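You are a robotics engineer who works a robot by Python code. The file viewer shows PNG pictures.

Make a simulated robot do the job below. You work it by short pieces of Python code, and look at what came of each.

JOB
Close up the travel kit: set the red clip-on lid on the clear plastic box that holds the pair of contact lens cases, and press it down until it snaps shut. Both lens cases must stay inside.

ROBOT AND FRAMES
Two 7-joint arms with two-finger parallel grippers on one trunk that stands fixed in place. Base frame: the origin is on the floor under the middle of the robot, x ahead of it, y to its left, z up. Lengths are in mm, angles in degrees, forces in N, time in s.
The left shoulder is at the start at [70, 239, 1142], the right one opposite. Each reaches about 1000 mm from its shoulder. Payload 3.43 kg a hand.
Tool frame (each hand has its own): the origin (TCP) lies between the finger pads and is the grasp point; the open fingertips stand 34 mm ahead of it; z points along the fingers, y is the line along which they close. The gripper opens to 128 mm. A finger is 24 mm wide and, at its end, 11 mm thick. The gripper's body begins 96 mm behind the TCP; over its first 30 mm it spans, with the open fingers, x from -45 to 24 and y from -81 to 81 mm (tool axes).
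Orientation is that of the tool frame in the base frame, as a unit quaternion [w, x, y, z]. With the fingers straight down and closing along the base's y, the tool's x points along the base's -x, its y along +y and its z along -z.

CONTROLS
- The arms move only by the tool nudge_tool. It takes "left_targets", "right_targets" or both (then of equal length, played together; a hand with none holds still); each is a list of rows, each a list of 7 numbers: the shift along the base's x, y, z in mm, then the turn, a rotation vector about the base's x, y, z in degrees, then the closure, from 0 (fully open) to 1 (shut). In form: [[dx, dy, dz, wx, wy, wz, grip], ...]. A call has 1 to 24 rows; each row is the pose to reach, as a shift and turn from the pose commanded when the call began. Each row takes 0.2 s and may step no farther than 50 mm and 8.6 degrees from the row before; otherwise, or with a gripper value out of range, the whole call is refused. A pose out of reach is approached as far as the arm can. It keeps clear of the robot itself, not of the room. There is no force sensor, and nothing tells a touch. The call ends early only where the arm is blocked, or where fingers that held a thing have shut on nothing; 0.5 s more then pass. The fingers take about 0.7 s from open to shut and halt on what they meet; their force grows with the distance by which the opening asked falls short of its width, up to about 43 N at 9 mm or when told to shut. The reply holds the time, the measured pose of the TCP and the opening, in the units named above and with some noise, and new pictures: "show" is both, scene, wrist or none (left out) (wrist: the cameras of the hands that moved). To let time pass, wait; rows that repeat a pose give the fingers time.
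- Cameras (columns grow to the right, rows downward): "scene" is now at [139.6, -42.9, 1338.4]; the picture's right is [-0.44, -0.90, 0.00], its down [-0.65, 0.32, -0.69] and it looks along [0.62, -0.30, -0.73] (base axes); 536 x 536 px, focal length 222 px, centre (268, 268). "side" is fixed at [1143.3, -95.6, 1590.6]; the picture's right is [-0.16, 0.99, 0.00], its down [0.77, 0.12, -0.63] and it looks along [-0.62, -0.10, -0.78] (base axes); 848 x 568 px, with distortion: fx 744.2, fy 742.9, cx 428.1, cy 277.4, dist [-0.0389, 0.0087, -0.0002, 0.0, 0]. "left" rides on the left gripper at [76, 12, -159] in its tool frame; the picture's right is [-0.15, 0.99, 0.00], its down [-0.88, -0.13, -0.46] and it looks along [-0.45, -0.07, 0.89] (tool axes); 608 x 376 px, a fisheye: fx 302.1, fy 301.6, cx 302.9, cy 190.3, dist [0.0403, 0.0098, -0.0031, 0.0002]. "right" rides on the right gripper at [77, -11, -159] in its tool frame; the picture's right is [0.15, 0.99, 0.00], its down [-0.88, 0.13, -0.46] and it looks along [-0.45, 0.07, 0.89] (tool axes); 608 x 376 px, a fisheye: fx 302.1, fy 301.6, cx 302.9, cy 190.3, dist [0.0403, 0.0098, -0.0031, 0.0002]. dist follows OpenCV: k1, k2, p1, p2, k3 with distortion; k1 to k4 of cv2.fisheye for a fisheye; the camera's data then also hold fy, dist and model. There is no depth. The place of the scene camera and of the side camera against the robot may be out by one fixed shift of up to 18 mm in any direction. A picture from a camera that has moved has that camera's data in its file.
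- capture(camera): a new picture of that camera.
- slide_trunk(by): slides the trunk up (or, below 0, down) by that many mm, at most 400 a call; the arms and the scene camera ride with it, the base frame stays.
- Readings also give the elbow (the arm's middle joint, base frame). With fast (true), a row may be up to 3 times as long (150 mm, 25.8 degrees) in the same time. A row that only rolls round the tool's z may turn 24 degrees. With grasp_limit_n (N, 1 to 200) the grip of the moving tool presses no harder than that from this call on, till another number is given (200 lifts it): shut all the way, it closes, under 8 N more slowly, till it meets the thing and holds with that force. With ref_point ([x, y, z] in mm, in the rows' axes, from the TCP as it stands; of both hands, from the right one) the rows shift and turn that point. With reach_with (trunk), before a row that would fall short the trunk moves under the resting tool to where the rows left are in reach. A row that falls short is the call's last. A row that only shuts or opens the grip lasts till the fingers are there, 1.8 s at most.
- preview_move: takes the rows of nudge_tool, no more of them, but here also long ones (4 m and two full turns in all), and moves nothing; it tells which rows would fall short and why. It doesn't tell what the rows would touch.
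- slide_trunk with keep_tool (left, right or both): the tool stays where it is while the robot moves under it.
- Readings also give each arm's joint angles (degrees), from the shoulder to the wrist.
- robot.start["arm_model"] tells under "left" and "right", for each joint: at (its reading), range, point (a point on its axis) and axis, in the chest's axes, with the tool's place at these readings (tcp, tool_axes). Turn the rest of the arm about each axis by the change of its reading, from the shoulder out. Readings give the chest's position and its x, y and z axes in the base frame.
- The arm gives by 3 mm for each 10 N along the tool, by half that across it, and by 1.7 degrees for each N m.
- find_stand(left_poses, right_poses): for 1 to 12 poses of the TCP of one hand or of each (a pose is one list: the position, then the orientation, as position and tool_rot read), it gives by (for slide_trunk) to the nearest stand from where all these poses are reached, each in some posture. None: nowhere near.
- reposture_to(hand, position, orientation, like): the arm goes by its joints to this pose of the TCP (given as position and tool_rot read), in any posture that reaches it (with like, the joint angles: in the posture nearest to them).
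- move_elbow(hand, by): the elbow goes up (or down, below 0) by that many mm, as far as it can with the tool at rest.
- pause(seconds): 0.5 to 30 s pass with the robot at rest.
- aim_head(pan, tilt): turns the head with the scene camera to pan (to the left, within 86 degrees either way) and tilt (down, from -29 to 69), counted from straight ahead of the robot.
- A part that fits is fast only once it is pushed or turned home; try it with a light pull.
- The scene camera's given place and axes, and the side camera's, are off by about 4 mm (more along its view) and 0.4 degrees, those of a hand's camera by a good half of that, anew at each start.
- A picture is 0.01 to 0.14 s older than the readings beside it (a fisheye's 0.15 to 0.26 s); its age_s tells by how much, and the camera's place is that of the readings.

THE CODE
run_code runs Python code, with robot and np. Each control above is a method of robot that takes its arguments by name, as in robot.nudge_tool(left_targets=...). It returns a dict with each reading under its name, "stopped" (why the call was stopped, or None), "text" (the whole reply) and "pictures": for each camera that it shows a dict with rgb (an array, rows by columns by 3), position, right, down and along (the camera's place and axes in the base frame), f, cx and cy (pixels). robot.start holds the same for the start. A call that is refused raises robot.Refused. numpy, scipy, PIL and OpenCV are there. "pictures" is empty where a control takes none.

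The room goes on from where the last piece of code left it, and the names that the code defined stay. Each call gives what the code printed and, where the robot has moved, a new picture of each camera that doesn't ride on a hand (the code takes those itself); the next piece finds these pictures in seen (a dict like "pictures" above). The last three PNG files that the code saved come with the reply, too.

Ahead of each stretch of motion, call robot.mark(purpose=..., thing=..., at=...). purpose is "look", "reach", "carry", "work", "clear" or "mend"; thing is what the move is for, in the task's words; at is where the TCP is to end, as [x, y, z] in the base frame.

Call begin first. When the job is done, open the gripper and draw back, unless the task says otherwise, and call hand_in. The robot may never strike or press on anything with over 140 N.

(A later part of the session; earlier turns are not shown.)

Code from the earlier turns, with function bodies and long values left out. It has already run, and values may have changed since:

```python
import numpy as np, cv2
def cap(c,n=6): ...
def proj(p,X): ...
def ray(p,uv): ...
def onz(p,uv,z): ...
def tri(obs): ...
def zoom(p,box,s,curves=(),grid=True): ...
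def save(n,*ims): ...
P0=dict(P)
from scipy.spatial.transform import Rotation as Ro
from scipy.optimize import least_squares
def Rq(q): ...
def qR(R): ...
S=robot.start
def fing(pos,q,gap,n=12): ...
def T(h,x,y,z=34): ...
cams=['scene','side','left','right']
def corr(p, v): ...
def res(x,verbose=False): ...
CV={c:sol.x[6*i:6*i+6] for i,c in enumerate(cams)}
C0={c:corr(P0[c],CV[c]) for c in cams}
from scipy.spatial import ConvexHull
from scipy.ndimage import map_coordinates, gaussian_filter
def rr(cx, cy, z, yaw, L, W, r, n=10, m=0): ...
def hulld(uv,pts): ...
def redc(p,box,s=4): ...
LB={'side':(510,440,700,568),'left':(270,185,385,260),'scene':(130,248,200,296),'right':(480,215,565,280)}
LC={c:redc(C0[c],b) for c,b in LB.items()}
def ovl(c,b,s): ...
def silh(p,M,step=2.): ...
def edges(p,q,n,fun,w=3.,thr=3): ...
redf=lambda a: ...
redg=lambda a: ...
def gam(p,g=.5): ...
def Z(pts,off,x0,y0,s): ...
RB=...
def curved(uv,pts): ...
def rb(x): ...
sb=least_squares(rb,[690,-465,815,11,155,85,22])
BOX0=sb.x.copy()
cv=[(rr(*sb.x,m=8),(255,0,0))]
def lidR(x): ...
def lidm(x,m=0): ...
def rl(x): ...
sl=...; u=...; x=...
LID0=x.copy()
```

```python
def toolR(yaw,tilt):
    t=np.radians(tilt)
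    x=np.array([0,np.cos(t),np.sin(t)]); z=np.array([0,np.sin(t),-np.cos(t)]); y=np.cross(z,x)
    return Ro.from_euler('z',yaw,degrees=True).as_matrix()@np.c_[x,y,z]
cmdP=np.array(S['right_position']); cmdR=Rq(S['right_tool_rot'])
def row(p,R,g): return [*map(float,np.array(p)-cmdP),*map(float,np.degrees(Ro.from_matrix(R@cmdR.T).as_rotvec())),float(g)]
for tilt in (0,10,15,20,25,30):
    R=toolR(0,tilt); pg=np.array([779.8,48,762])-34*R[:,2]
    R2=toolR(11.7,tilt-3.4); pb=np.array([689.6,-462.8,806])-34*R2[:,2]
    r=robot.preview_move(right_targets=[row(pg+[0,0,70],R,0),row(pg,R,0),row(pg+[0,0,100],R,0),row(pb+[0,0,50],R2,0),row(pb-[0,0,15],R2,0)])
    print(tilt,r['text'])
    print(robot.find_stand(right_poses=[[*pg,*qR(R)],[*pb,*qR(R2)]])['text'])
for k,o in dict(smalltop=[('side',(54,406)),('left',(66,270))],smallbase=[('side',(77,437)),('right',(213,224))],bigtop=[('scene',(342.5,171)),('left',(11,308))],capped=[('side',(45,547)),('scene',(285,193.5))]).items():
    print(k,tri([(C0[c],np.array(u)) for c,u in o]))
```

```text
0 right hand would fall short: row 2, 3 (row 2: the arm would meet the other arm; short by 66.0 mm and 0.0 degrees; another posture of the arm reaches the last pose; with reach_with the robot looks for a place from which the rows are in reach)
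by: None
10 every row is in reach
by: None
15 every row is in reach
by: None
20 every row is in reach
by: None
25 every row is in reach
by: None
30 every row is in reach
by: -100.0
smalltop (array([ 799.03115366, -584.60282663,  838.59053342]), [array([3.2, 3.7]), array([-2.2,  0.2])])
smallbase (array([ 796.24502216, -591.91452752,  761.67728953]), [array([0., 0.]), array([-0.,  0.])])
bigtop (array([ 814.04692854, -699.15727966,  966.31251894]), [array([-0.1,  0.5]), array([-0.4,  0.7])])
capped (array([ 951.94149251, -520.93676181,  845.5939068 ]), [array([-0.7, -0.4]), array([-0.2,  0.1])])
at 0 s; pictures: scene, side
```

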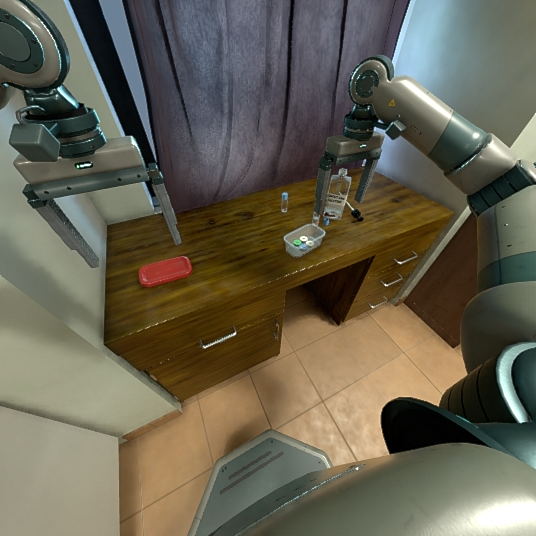

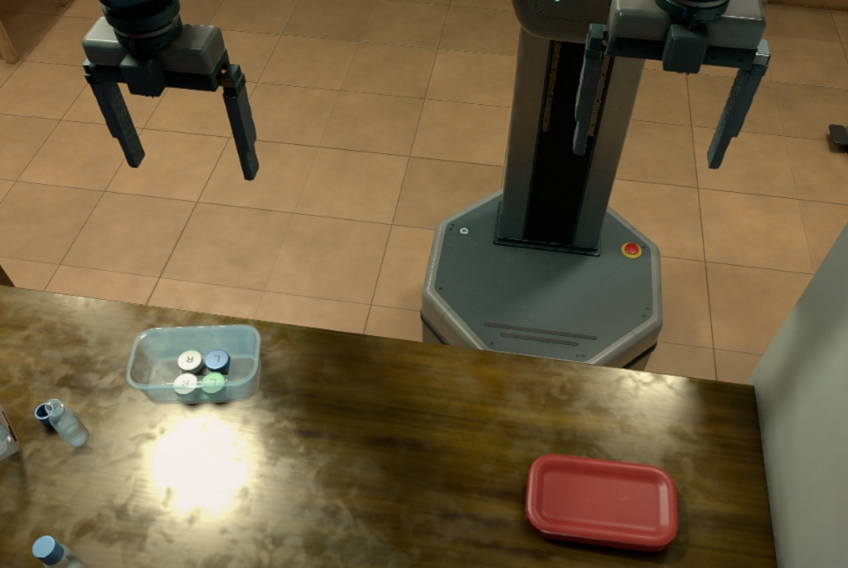

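```python
from scipy.spatial.transform import Slerp
from scipy.special import comb
def path(ctrl,R1,g0,g1,n,ramp=.25,rot=(0,1)):
    c=np.array([cmdP]+[np.array(a,float) for a in ctrl]); k=len(c)-1
    u=np.linspace(0,1,400); B=sum(comb(k,i)*(u**i*(1-u)**(k-i))[:,None]*c[i] for i in range(k+1))
    d=np.r_[0,np.cumsum(np.linalg.norm(np.diff(B,axis=0),axis=1))]; d=d/d[-1] if d[-1]>1e-6 else u
    v=np.minimum(1,np.minimum(u,1-u)/ramp); s=np.cumsum(v); s/=s[-1]
    sl_=Slerp([0,1],Ro.from_matrix([cmdR,R1])); rows=[]
    for i in range(1,n+1):
        a=np.interp(i/n,u,s); p=[np.interp(a,d,B[:,j]) for j in range(3)]
        b=np.clip((a-rot[0])/(rot[1]-rot[0]),0,1)
        rows.append(row(p,sl_(b).as_matrix(),g0+(g1-g0)*a))
    return rows
def run(rows,**kw):
    global cmdP,cmdR,last
    r=robot.nudge_tool(right_targets=rows,**kw); last=r
    cmdP=cmdP+rows[-1][:3]; cmdR=Ro.from_rotvec(np.radians(rows[-1][3:6])).as_matrix()@cmdR
    print(r['text']); print('stopped',r['stopped'],'cmd',cmdP.round(1),'err',(r['right_position']-cmdP).round(1),np.degrees(Ro.from_matrix(Rq(r['right_tool_rot'])@cmdR.T).as_rotvec()).round(2))
    return r
def steps(rows):
    a=np.vstack([np.zeros(7),rows]); return np.linalg.norm(np.diff(a[:,:3],axis=0),axis=1).max().round(1),np.linalg.norm(np.diff(a[:,3:6],axis=0),axis=1).max().round(1)
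Rg=toolR(0,16); tipg=np.array([779.8,49.5,762]); pg=tipg-34*Rg[:,2]
pre=pg-60*Rg[:,2]
rows=path([pre-110*Rg[:,2]+[0,-40,0],pre],Rg,0,0,18,rot=(0,.9)); print(steps(rows))
pv=robot.preview_move(right_targets=rows); print(pv['text'])
if 'every row' in pv['text']:
    robot.mark(purpose='reach',thing='red clip-on lid',at=[float(a) for a in pg])
    run(rows)
    P1={c:cap(c) for c in cams}; C1={c:corr(P1[c],CV[c]) for c in cams}; S1=last
    cv=[(M,col) for M,col in zip(lidm(LID0,12),[(0,255,0),(0,255,255),(255,255,255)])]
    save('a.png',zoom(C1['right'],(0,0,608,376),3,cv+[(fing(last['right_position'],last['right_tool_rot'],128),(255,255,0))]))
```

```text
(np.float64(42.9), np.float64(7.5))
every row is in reach
time_s: 5.1
left_position: [520.4, 41.4, 1106.5]
left_tool_rot: [-0.001, -0.001, 1.0, 0.0]
left_finger_gap: 128.0
left_joint angles: [104.8, 20.8, -76.9, 103.9, -71.9, 104.0, -93.1]
left_elbow: [467.7, 360.5, 1254.2]
right_position: [779.6, 25.7, 851.8]
right_tool_rot: [-0.097, 0.7, 0.7, 0.096]
right_finger_gap: 128.2
right_joint angles: [83.2, 3.5, -83.6, 44.3, -87.0, 78.9, -50.9]
right_elbow: [496.7, -232.8, 1092.9]
right joints allow a turn about the tool's z of: [220.0, -120.0]
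trunk travel left (down, up): [-622.0, 318.0]
chest position: [5.4, 0.6, 1140.3]
chest axes: [[1.0, 0.0, -0.005], [0.0, 1.0, -0.0004], [0.005, 0.0004, 1.0]]
head pan, tilt: [-25.9, 46.3]
stopped None cmd [779.8  23.6 852.4] err [-0.2  2.1 -0.6] [-0.3   0.08  0.01]
at 5 s; pictures: scene, side, a.png
```

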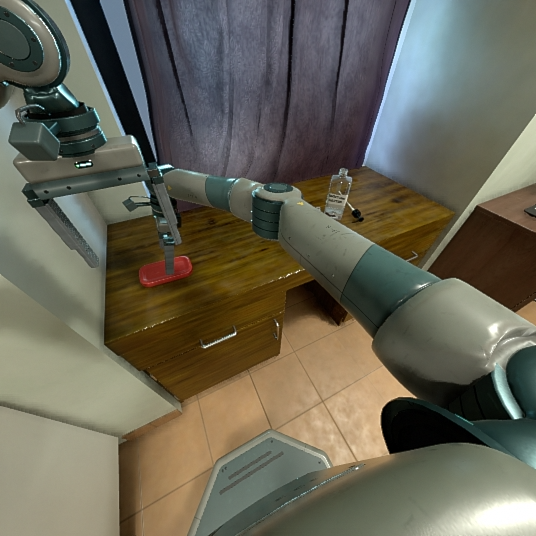

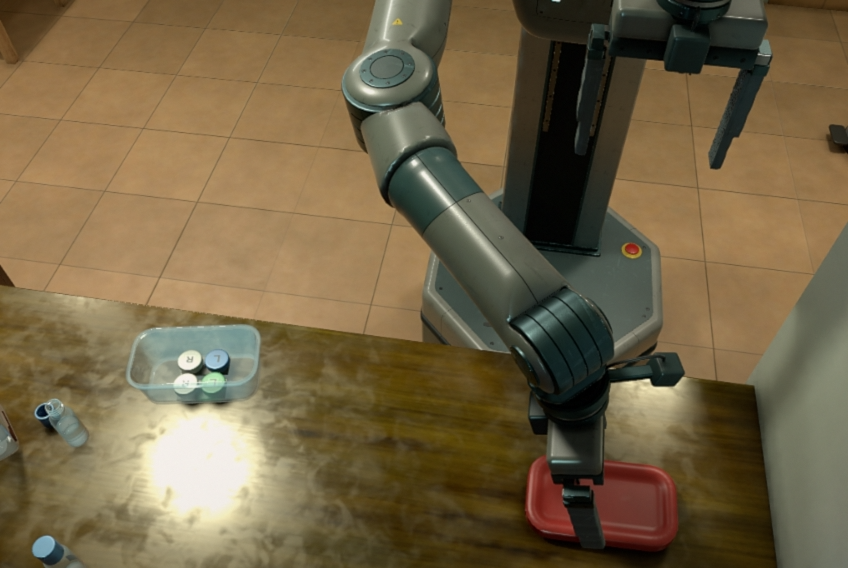

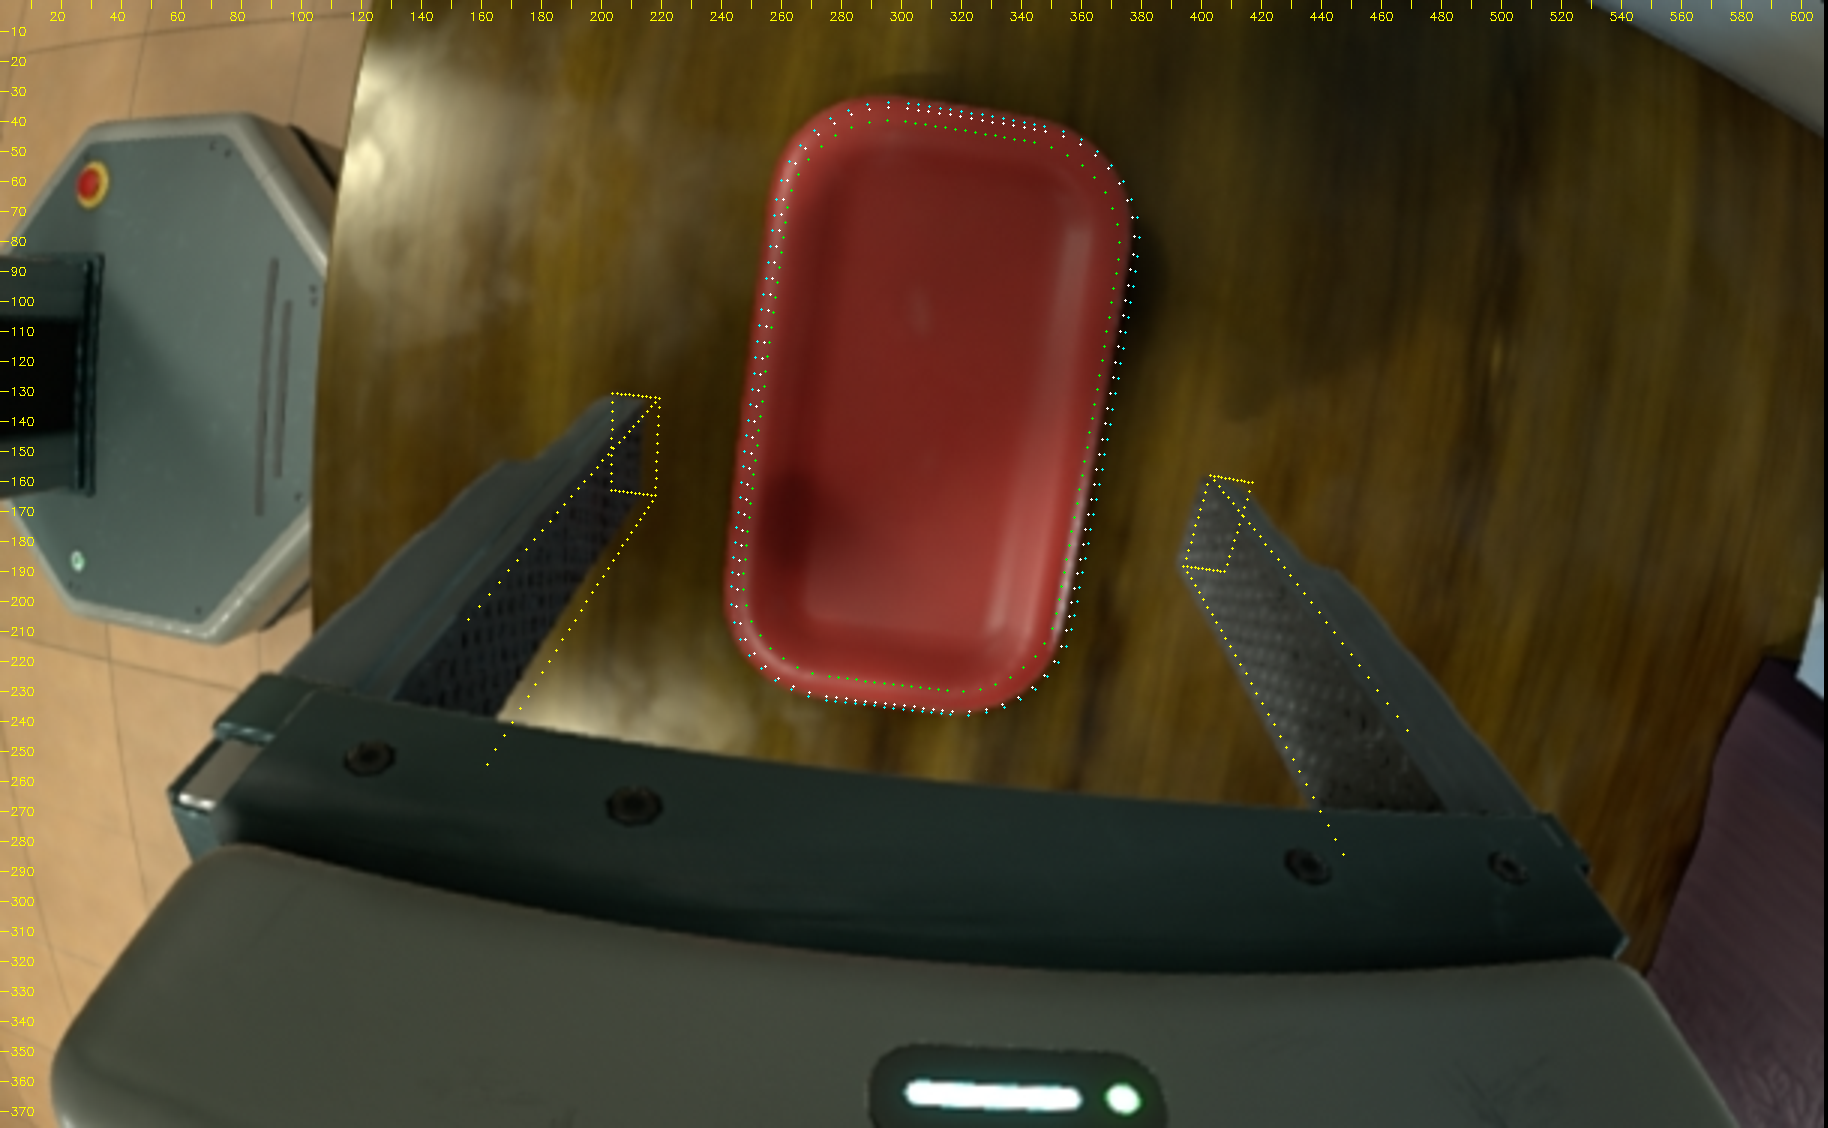

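```python
def camtool(p,pos,q):
    R=Rq(q); return (R.T@(p['position']-pos)).round(1),(np.array([p['right'],p['down'],p['along']])@R).round(4).tolist()
print(camtool(P0['right'],S['right_position'],S['right_tool_rot']))
print(camtool(P1['right'],S1['right_position'],S1['right_tool_rot']))
print(camtool(P0['left'],S['left_position'],S['left_tool_rot']))
print(camtool(P1['left'],S1['left_position'],S1['left_tool_rot']))
for c in cams: print(c,P0[c]['position'],P1[c]['position'],P0[c]['along'],P1[c]['along'])
for i in range(3):
    r=robot.capture(camera='right'); print(r['pictures']['right']['position'],{k:v for k,v in r.items() if k!='pictures'})
cv=[(fing(S1[h+'_position'],S1[h+'_tool_rot'],128),(255,255,0)) for h in('left','right')]
save('a.png',zoom(C1['side'],(560,490,620,560),9,cv),zoom(C1['side'],(560,110,610,165),9,cv),zoom(C1['side'],(695,125,745,180),9,cv))
save('b.png',zoom(C1['left'],(170,100,450,280),6,cv))
```

```text
(array([  75.7,  -11.3, -158.4]), [[0.1472, 0.9891, -0.0009], [-0.88, 0.1306, -0.4567], [-0.4515, 0.068, 0.8897]])
(array([  75.2,  -13.4, -160.7]), [[0.1469, 0.9891, 0.0023], [-0.8814, 0.1318, -0.4536], [-0.449, 0.0645, 0.8912]])
(array([  75.9,   11.1, -159.7]), [[-0.1478, 0.9891, 0.0008], [-0.8804, -0.1313, -0.4557], [-0.4506, -0.068, 0.8901]])
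(array([  75.3,   10.9, -159.2]), [[-0.1472, 0.9891, -0.002], [-0.8804, -0.132, -0.4554], [-0.4507, -0.0653, 0.8903]])
scene [ 139.6  -42.9 1338.4] [ 140.9  -40.4 1337.7] [ 0.6188 -0.3014 -0.7254] [ 0.6182 -0.3026 -0.7255]
side [1143.3  -95.6 1590.6] [1143.3  -95.6 1590.6] [-0.6203 -0.0982 -0.7782] [-0.6203 -0.0982 -0.7782]
left [ 444.6   49.7 1265.1] [ 445.4   52.1 1265.9] [ 0.4507 -0.0653 -0.8902] [ 0.449  -0.0644 -0.8912]
right [ 480.8 -473.1 1206.8] [ 766.4   54.6 1026.9] [ 0.4497  0.068  -0.8906] [ 0.0632 -0.1911 -0.9795]
[ 766.4   54.6 1026.9] {'stopped': None, 'text': 'taken', 'taken': ''}
[ 766.4   54.6 1026.9] {'stopped': None, 'text': 'taken', 'taken': ''}
[ 766.4   54.6 1026.9] {'stopped': None, 'text': 'taken', 'taken': ''}
at 5 s; pictures: a.png, b.png
```

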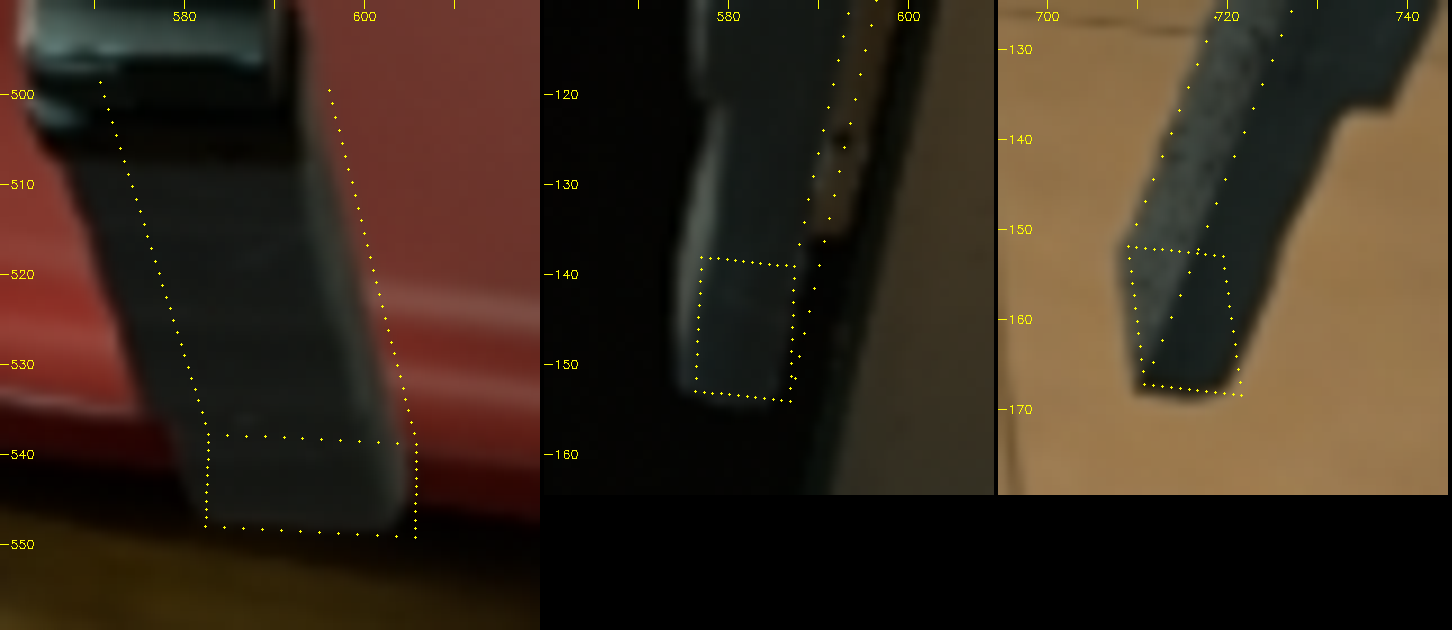

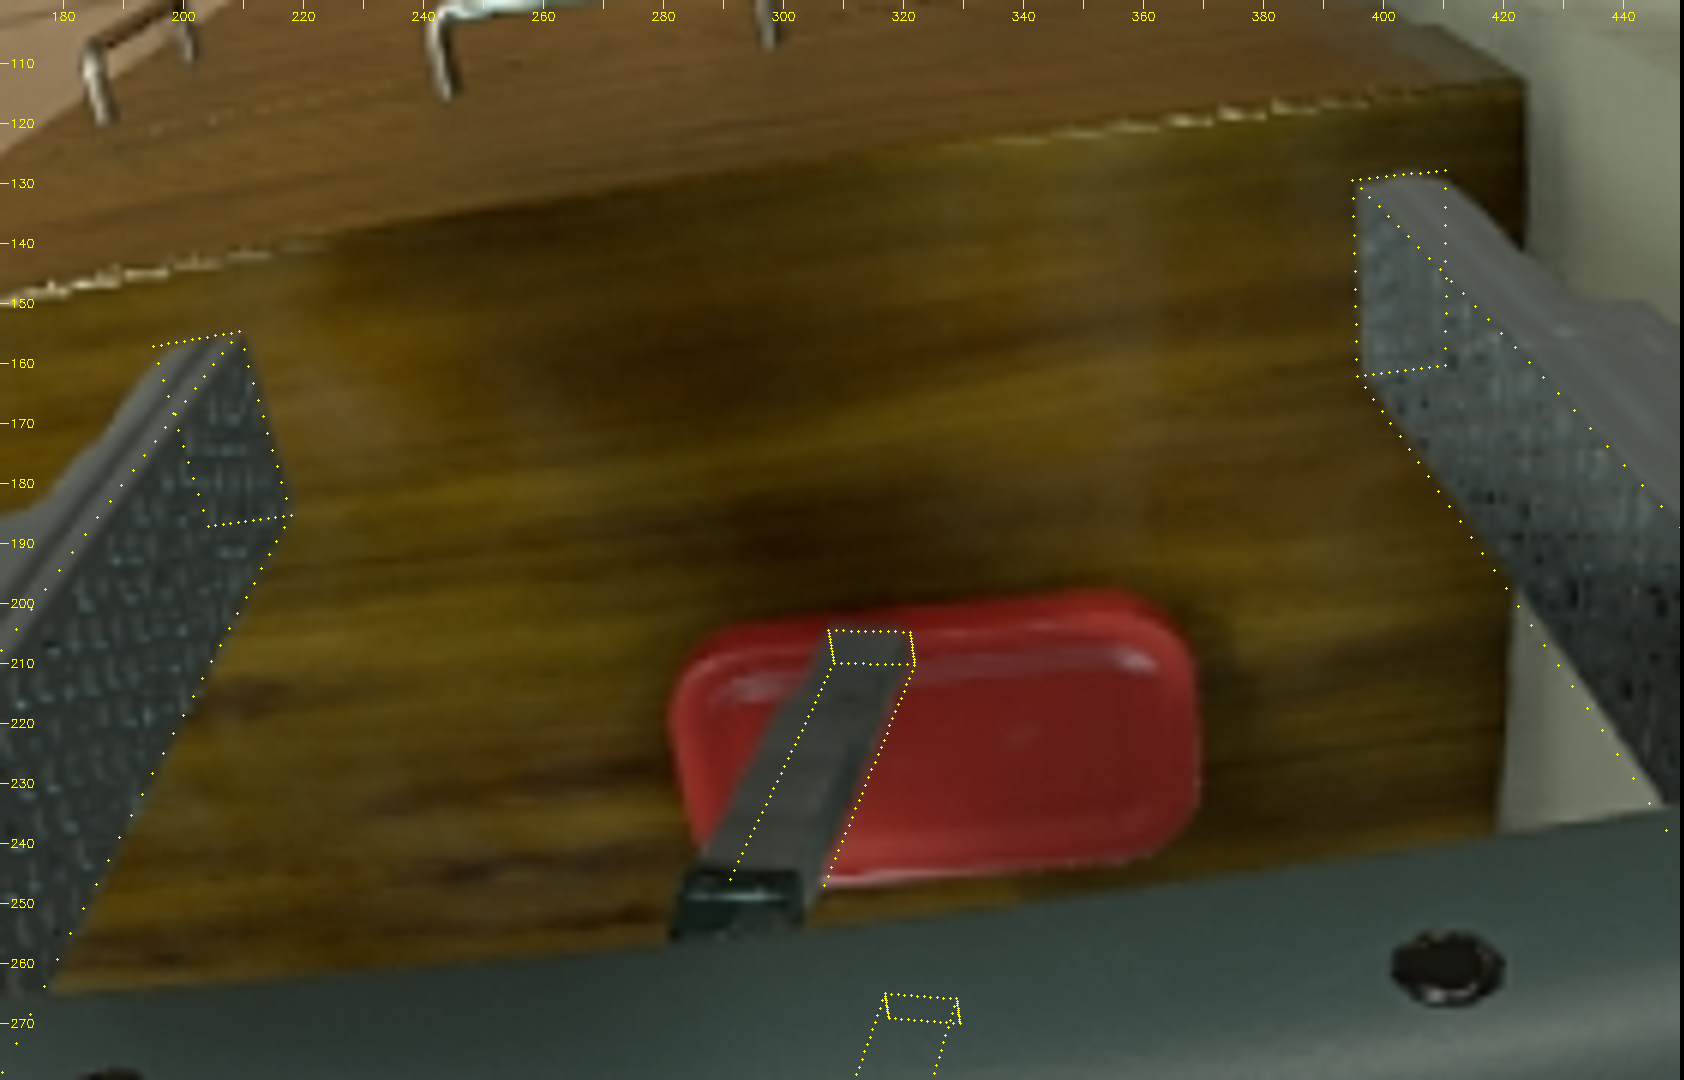

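```python
R_=Rq(S['right_tool_rot']); CT_p=R_.T@(C0['right']['position']-S['right_position']); CT_R=np.array([C0['right'][k] for k in('right','down','along')])@R_
print(CT_p,CT_R)
def handcam(p,pos,R):
    q=dict(p); q['position']=np.array(pos)+R@CT_p; q['right'],q['down'],q['along']=CT_R@R.T; return q
H1=handcam(P1['right'],S1['right_position'],Rq(S1['right_tool_rot']))
x=LID0.copy()
for it in range(3):
    q,n=silh(H1,np.vstack(lidm(x))); E1=edges(H1,q,n,redf,w=4)
    def f(v):
        y=LID0.copy(); y[:4]=v; return hulld(proj(H1,np.vstack(lidm(y))),E1)
    s_=least_squares(f,x[:4],loss='soft_l1',f_scale=.3); x[:4]=s_.x
print('fixed shape',x.round(1),np.std(s_.fun))
def f(v):
    y=LID0.copy(); y[[0,1,3,4,5,6,7,8]]=v; return hulld(proj(H1,np.vstack(lidm(y))),E1)
s_=least_squares(f,LID0[[0,1,3,4,5,6,7,8]],loss='soft_l1',f_scale=.3); print('fixed z',s_.x.round(1),np.std(s_.fun))
y=LID0.copy(); y[[0,1,3,4,5,6,7,8]]=s_.x; LID1=y
im=zoom(H1,(200,20,420,250),5,[(M,col) for M,col in zip(lidm(y,12),[(0,255,0),(0,255,255),(255,255,255)])])
save('a.png',im)
```

```text
[  73.98725728  -13.79852983 -156.84461115] [[ 0.14426352  0.98953399 -0.00324457]
 [-0.88121369  0.12697855 -0.4553448 ]
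 [-0.45016716  0.0685488   0.89030927]]
fixed shape [780.6  49.3 777.3  -0.2   3.4   0.6 170.6  99.4  31.   17.5   1.5] 0.3411823089663116
fixed z [780.2  49.1  -0.2   3.8  -0.9 170.6  98.6  30.8] 0.2577742413713598
at 5 s; pictures: a.png
```

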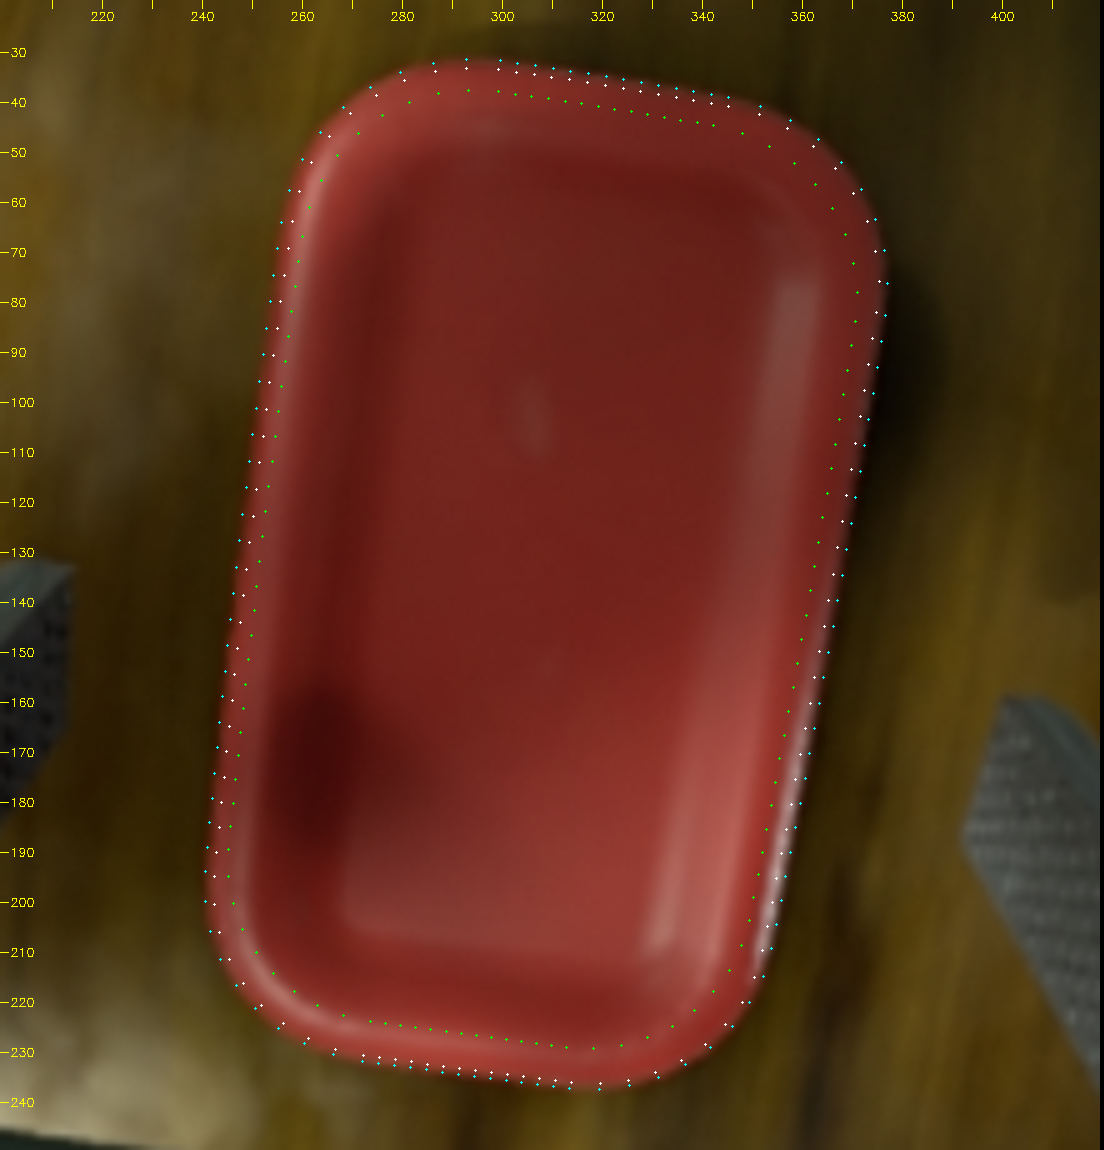

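```python
robot.mark(purpose='reach',thing='red clip-on lid',at=[float(a) for a in pg])
pg=np.array([780.2,49.5,762.3])-34*Rg[:,2]
rows=path([pg],Rg,0,0.09,6,ramp=.4); rows.append(rows[-1][:6]+[1.0])
run(rows)
def shots():
    Pn={c:cap(c) for c in cams}; Cn={c:corr(Pn[c],CV[c]) for c in cams}
    Cn['right']=handcam(Pn['right'],last['right_position'],Rq(last['right_tool_rot'])); return Pn,Cn,last
P2,C2,S2=shots()
def lcv(x): return [(M,col) for M,col in zip(lidm(x,12),[(0,255,0),(0,255,255),(255,255,255)])]
save('a.png',zoom(C2['right'],(0,0,608,376),3,lcv(LID1)))
save('b.png',zoom(gam(C2['side'],.7),LB['side'],5,lcv(LID0)),zoom(C2['left'],LB['left'],7))
```

```text
time_s: 7.6
left_position: [520.3, 41.5, 1106.5]
left_tool_rot: [-0.001, -0.001, 1.0, 0.0]
left_finger_gap: 128.0
left_joint angles: [104.8, 20.8, -76.9, 103.8, -71.9, 104.0, -93.1]
left_elbow: [467.7, 360.5, 1254.2]
right_position: [779.7, 41.6, 795.8]
right_tool_rot: [-0.097, 0.7, 0.701, 0.097]
right_finger_gap: 96.8
right_joint angles: [79.2, -0.6, -84.6, 37.1, -88.1, 75.0, -54.7]
right_elbow: [491.0, -201.0, 1065.5]
right joints allow a turn about the tool's z of: [230.0, -110.0]
trunk travel left (down, up): [-622.0, 318.0]
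chest position: [5.3, 0.7, 1140.3]
chest axes: [[1.0, 0.0, -0.0049], [0.0, 1.0, -0.0005], [0.0049, 0.0005, 1.0]]
head pan, tilt: [-25.9, 46.3]
stopped None cmd [780.2  40.1 795. ] err [-0.5  1.5  0.8] [-0.23 -0.01  0.08]
at 8 s; pictures: scene, side, a.png, b.png
```

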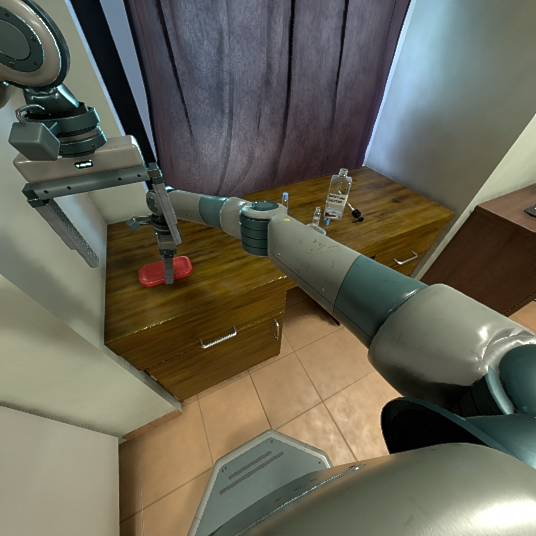

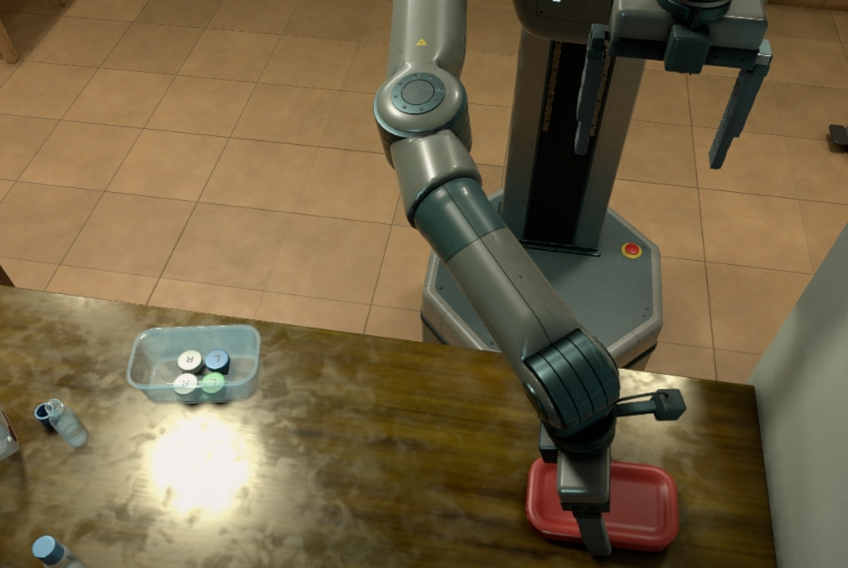

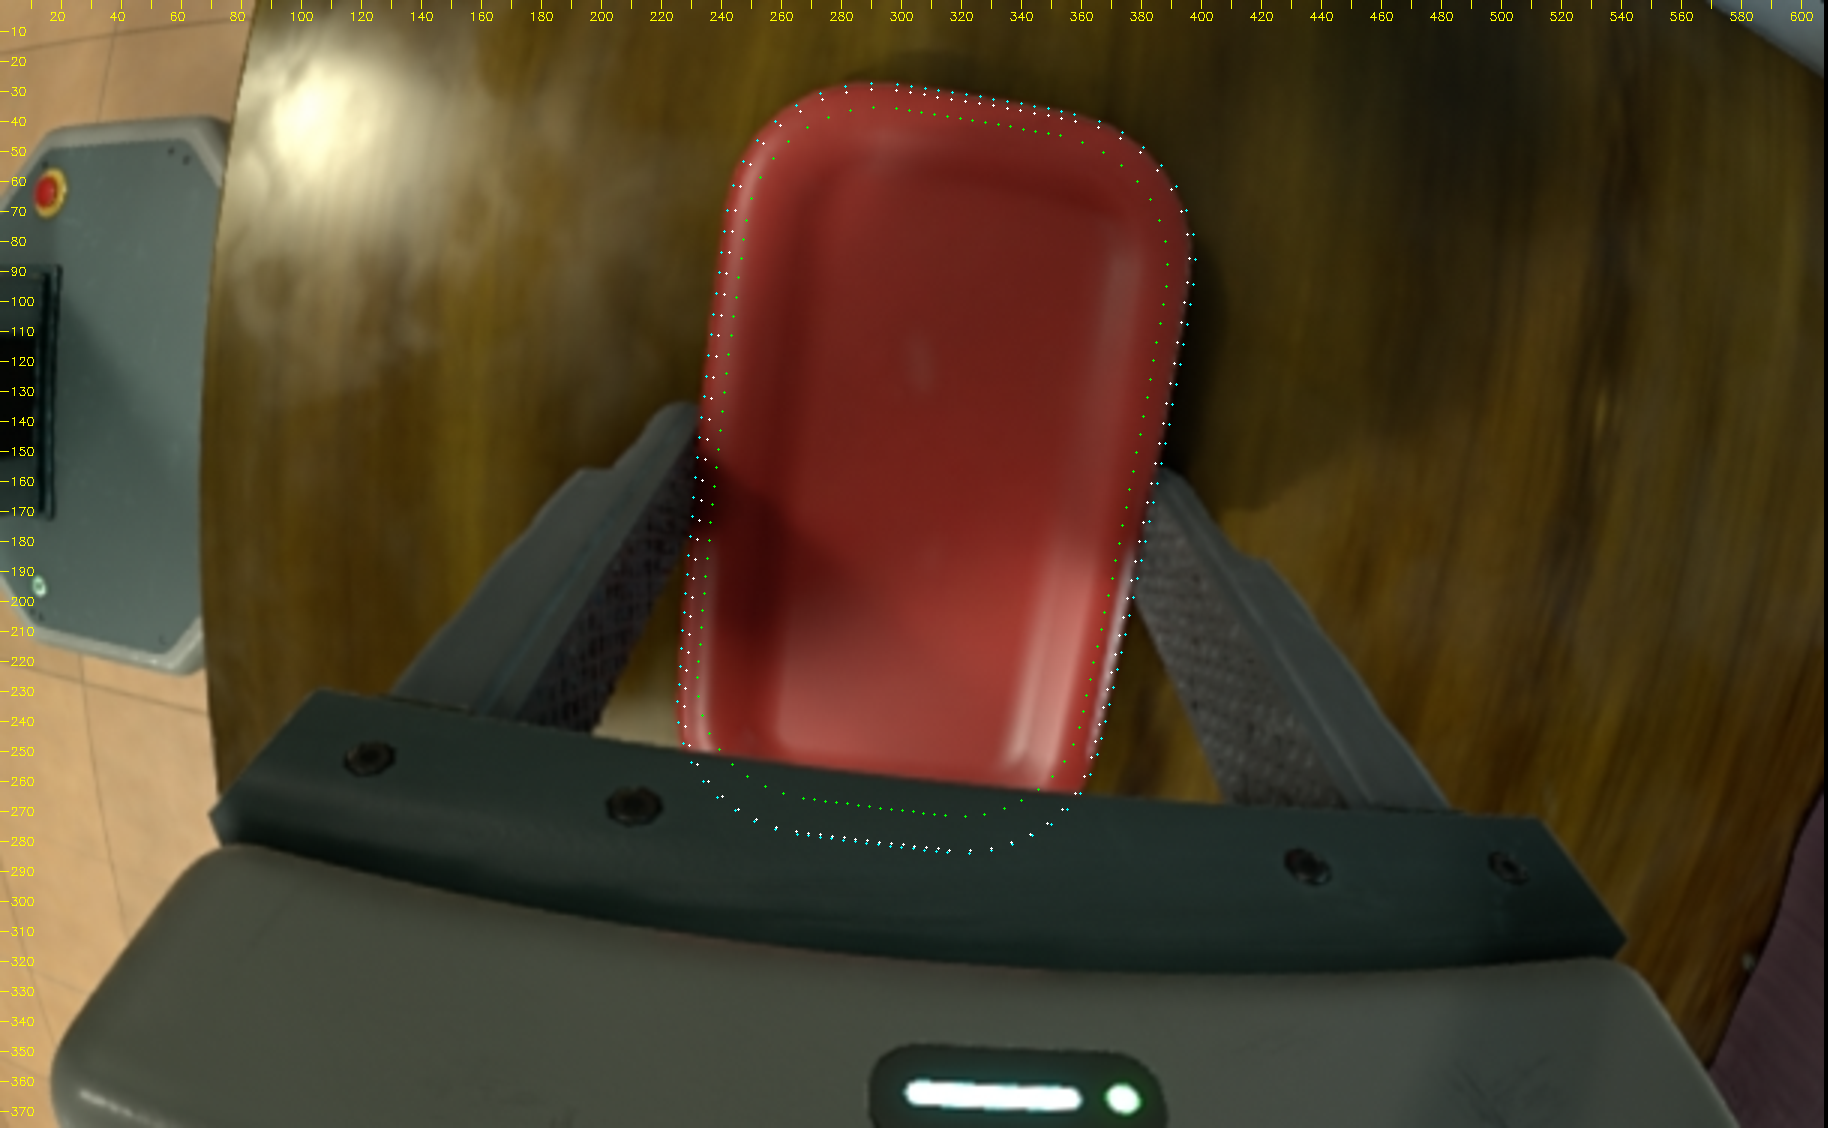

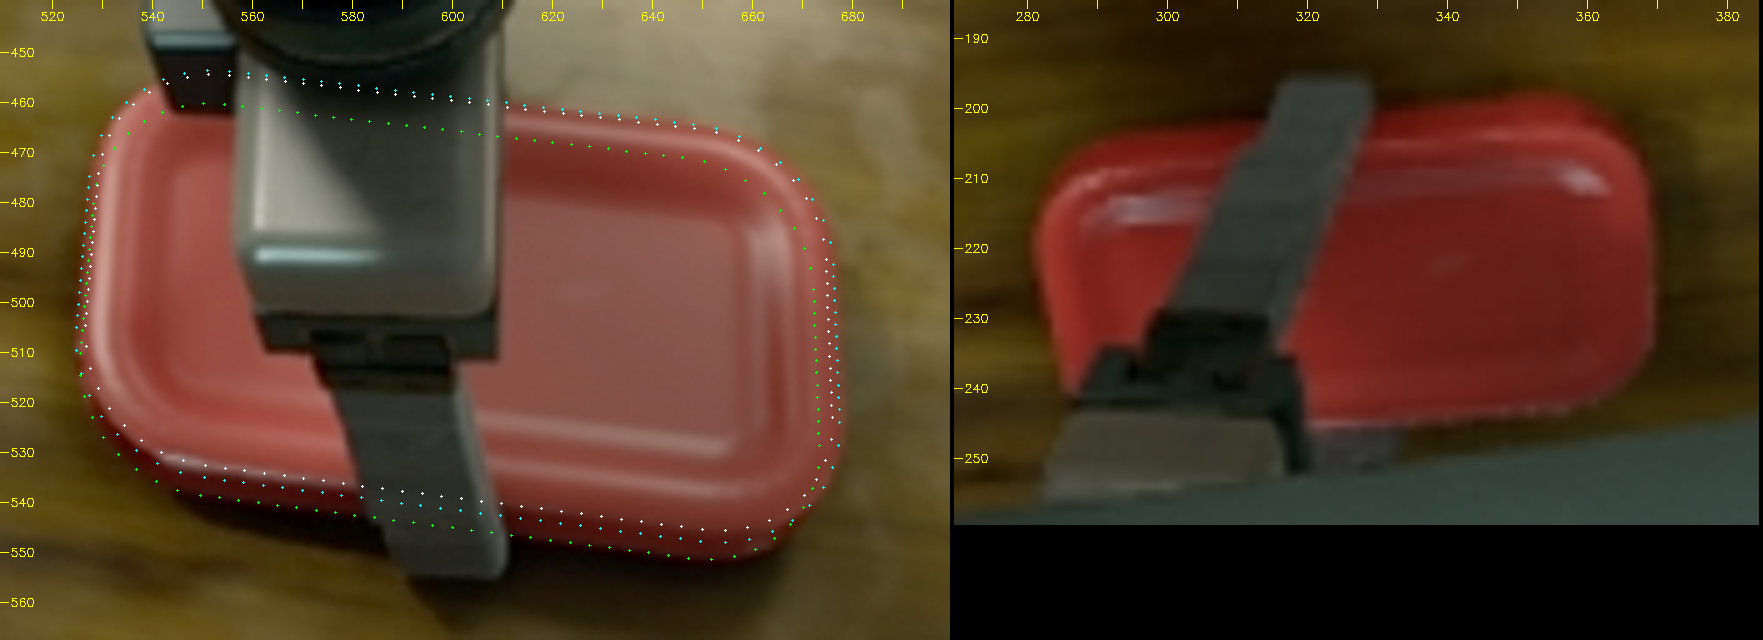

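```python
LID2=LID1.copy(); LID2[:6]=[780.0,49.4,778,-0.2,3.5,0]
Rt=Rq(S2['right_tool_rot']); Lp=Rt.T@(LID2[:3]-S2['right_position']); LR=Rt.T@lidR(LID2); print(Lp)
def tool_for(lidpos,yaw,rx=0,ry=0):
    R=Ro.from_euler('ZXY',[yaw,rx,ry],degrees=True).as_matrix()@LR.T; return np.array(lidpos)-R@Lp,R
ph,Rh=tool_for([689.6,-462.8,858],11.7)
rows=path([cmdP+[0,-10,150],ph+[0,60,90],ph],Rh,1,1,19); print(steps(rows),ph); print((np.array(rows)[:,:3]+cmdP).round(0).tolist())
pv=robot.preview_move(right_targets=rows); print(pv['text'])
if 'every row' in pv['text']:
    robot.mark(purpose='carry',thing='red clip-on lid',at=[float(a) for a in ph-[0,0,32]])
    run(rows)
    P3,C3,S3=shots()
    def lidnow(Sx):
        R=Rq(Sx['right_tool_rot']); y=LID2.copy(); y[:3]=R@Lp+Sx['right_position']; y[3:6]=Ro.from_matrix(R@LR).as_euler('ZXY',degrees=True); return y
    y=lidnow(S3); print(y.round(1))
    cv=lcv(y)+[(rr(*BOX0,m=8),(255,0,255))]
    save('a.png',zoom(C3['right'],(0,0,608,376),3,cv))
    save('b.png',zoom(C3['side'],(100,270,290,420),6,cv),zoom(C3['scene'],(270,200,340,270),10,cv))
    save('c.png',zoom(C3['left'],(30,170,140,270),10,cv))
```

```text
[ 2.66920154  0.30747266 19.24969672]
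(np.float64(40.9), np.float64(0.9)) [ 690.69152765 -469.41589704  876.24303905]
[[780.0, 40.0, 799.0], [780.0, 37.0, 812.0], [778.0, 28.0, 832.0], [775.0, 8.0, 855.0], [769.0, -23.0, 877.0], [762.0, -59.0, 894.0], [754.0, -97.0, 907.0], [747.0, -136.0, 916.0], [739.0, -176.0, 923.0], [732.0, -216.0, 927.0], [724.0, -256.0, 930.0], [717.0, -296.0, 929.0], [710.0, -336.0, 927.0], [703.0, -376.0, 921.0], [697.0, -413.0, 911.0], [693.0, -440.0, 900.0], [691.0, -458.0, 889.0], [691.0, -467.0, 880.0], [691.0, -469.0, 876.0]]
every row is in reach
time_s: 12.7
left_position: [520.9, 39.7, 1105.9]
left_tool_rot: [-0.001, -0.001, 1.0, 0.001]
left_finger_gap: 128.0
left_joint angles: [104.8, 20.9, -76.8, 103.7, -71.8, 104.1, -93.2]
left_elbow: [467.7, 360.5, 1254.2]
right_position: [689.1, -466.1, 876.0]
right_tool_rot: [-0.085, 0.627, 0.771, 0.068]
right_finger_gap: 96.8
right_joint angles: [83.2, 51.7, -81.7, 64.5, -82.8, 90.5, -89.3]
right_elbow: [360.7, -551.5, 1110.4]
right joints allow a turn about the tool's z of: [260.0, -80.0]
trunk travel left (down, up): [-622.0, 318.0]
chest position: [6.2, -2.0, 1139.5]
chest axes: [[1.0, 0.0, -0.0045], [0.0, 1.0, 0.0014], [0.0045, -0.0014, 1.0]]
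head pan, tilt: [-25.9, 46.3]
stopped None cmd [ 690.7 -469.4  876.2] err [-1.6  3.3 -0.2] [ 0.21  0.14 -0.21]
[ 688.  -459.4  857.8   11.5    0.2    0.1  170.6   98.6   30.8   17.5    1.5]
at 13 s; pictures: scene, side, a.png, b.png, c.png
```

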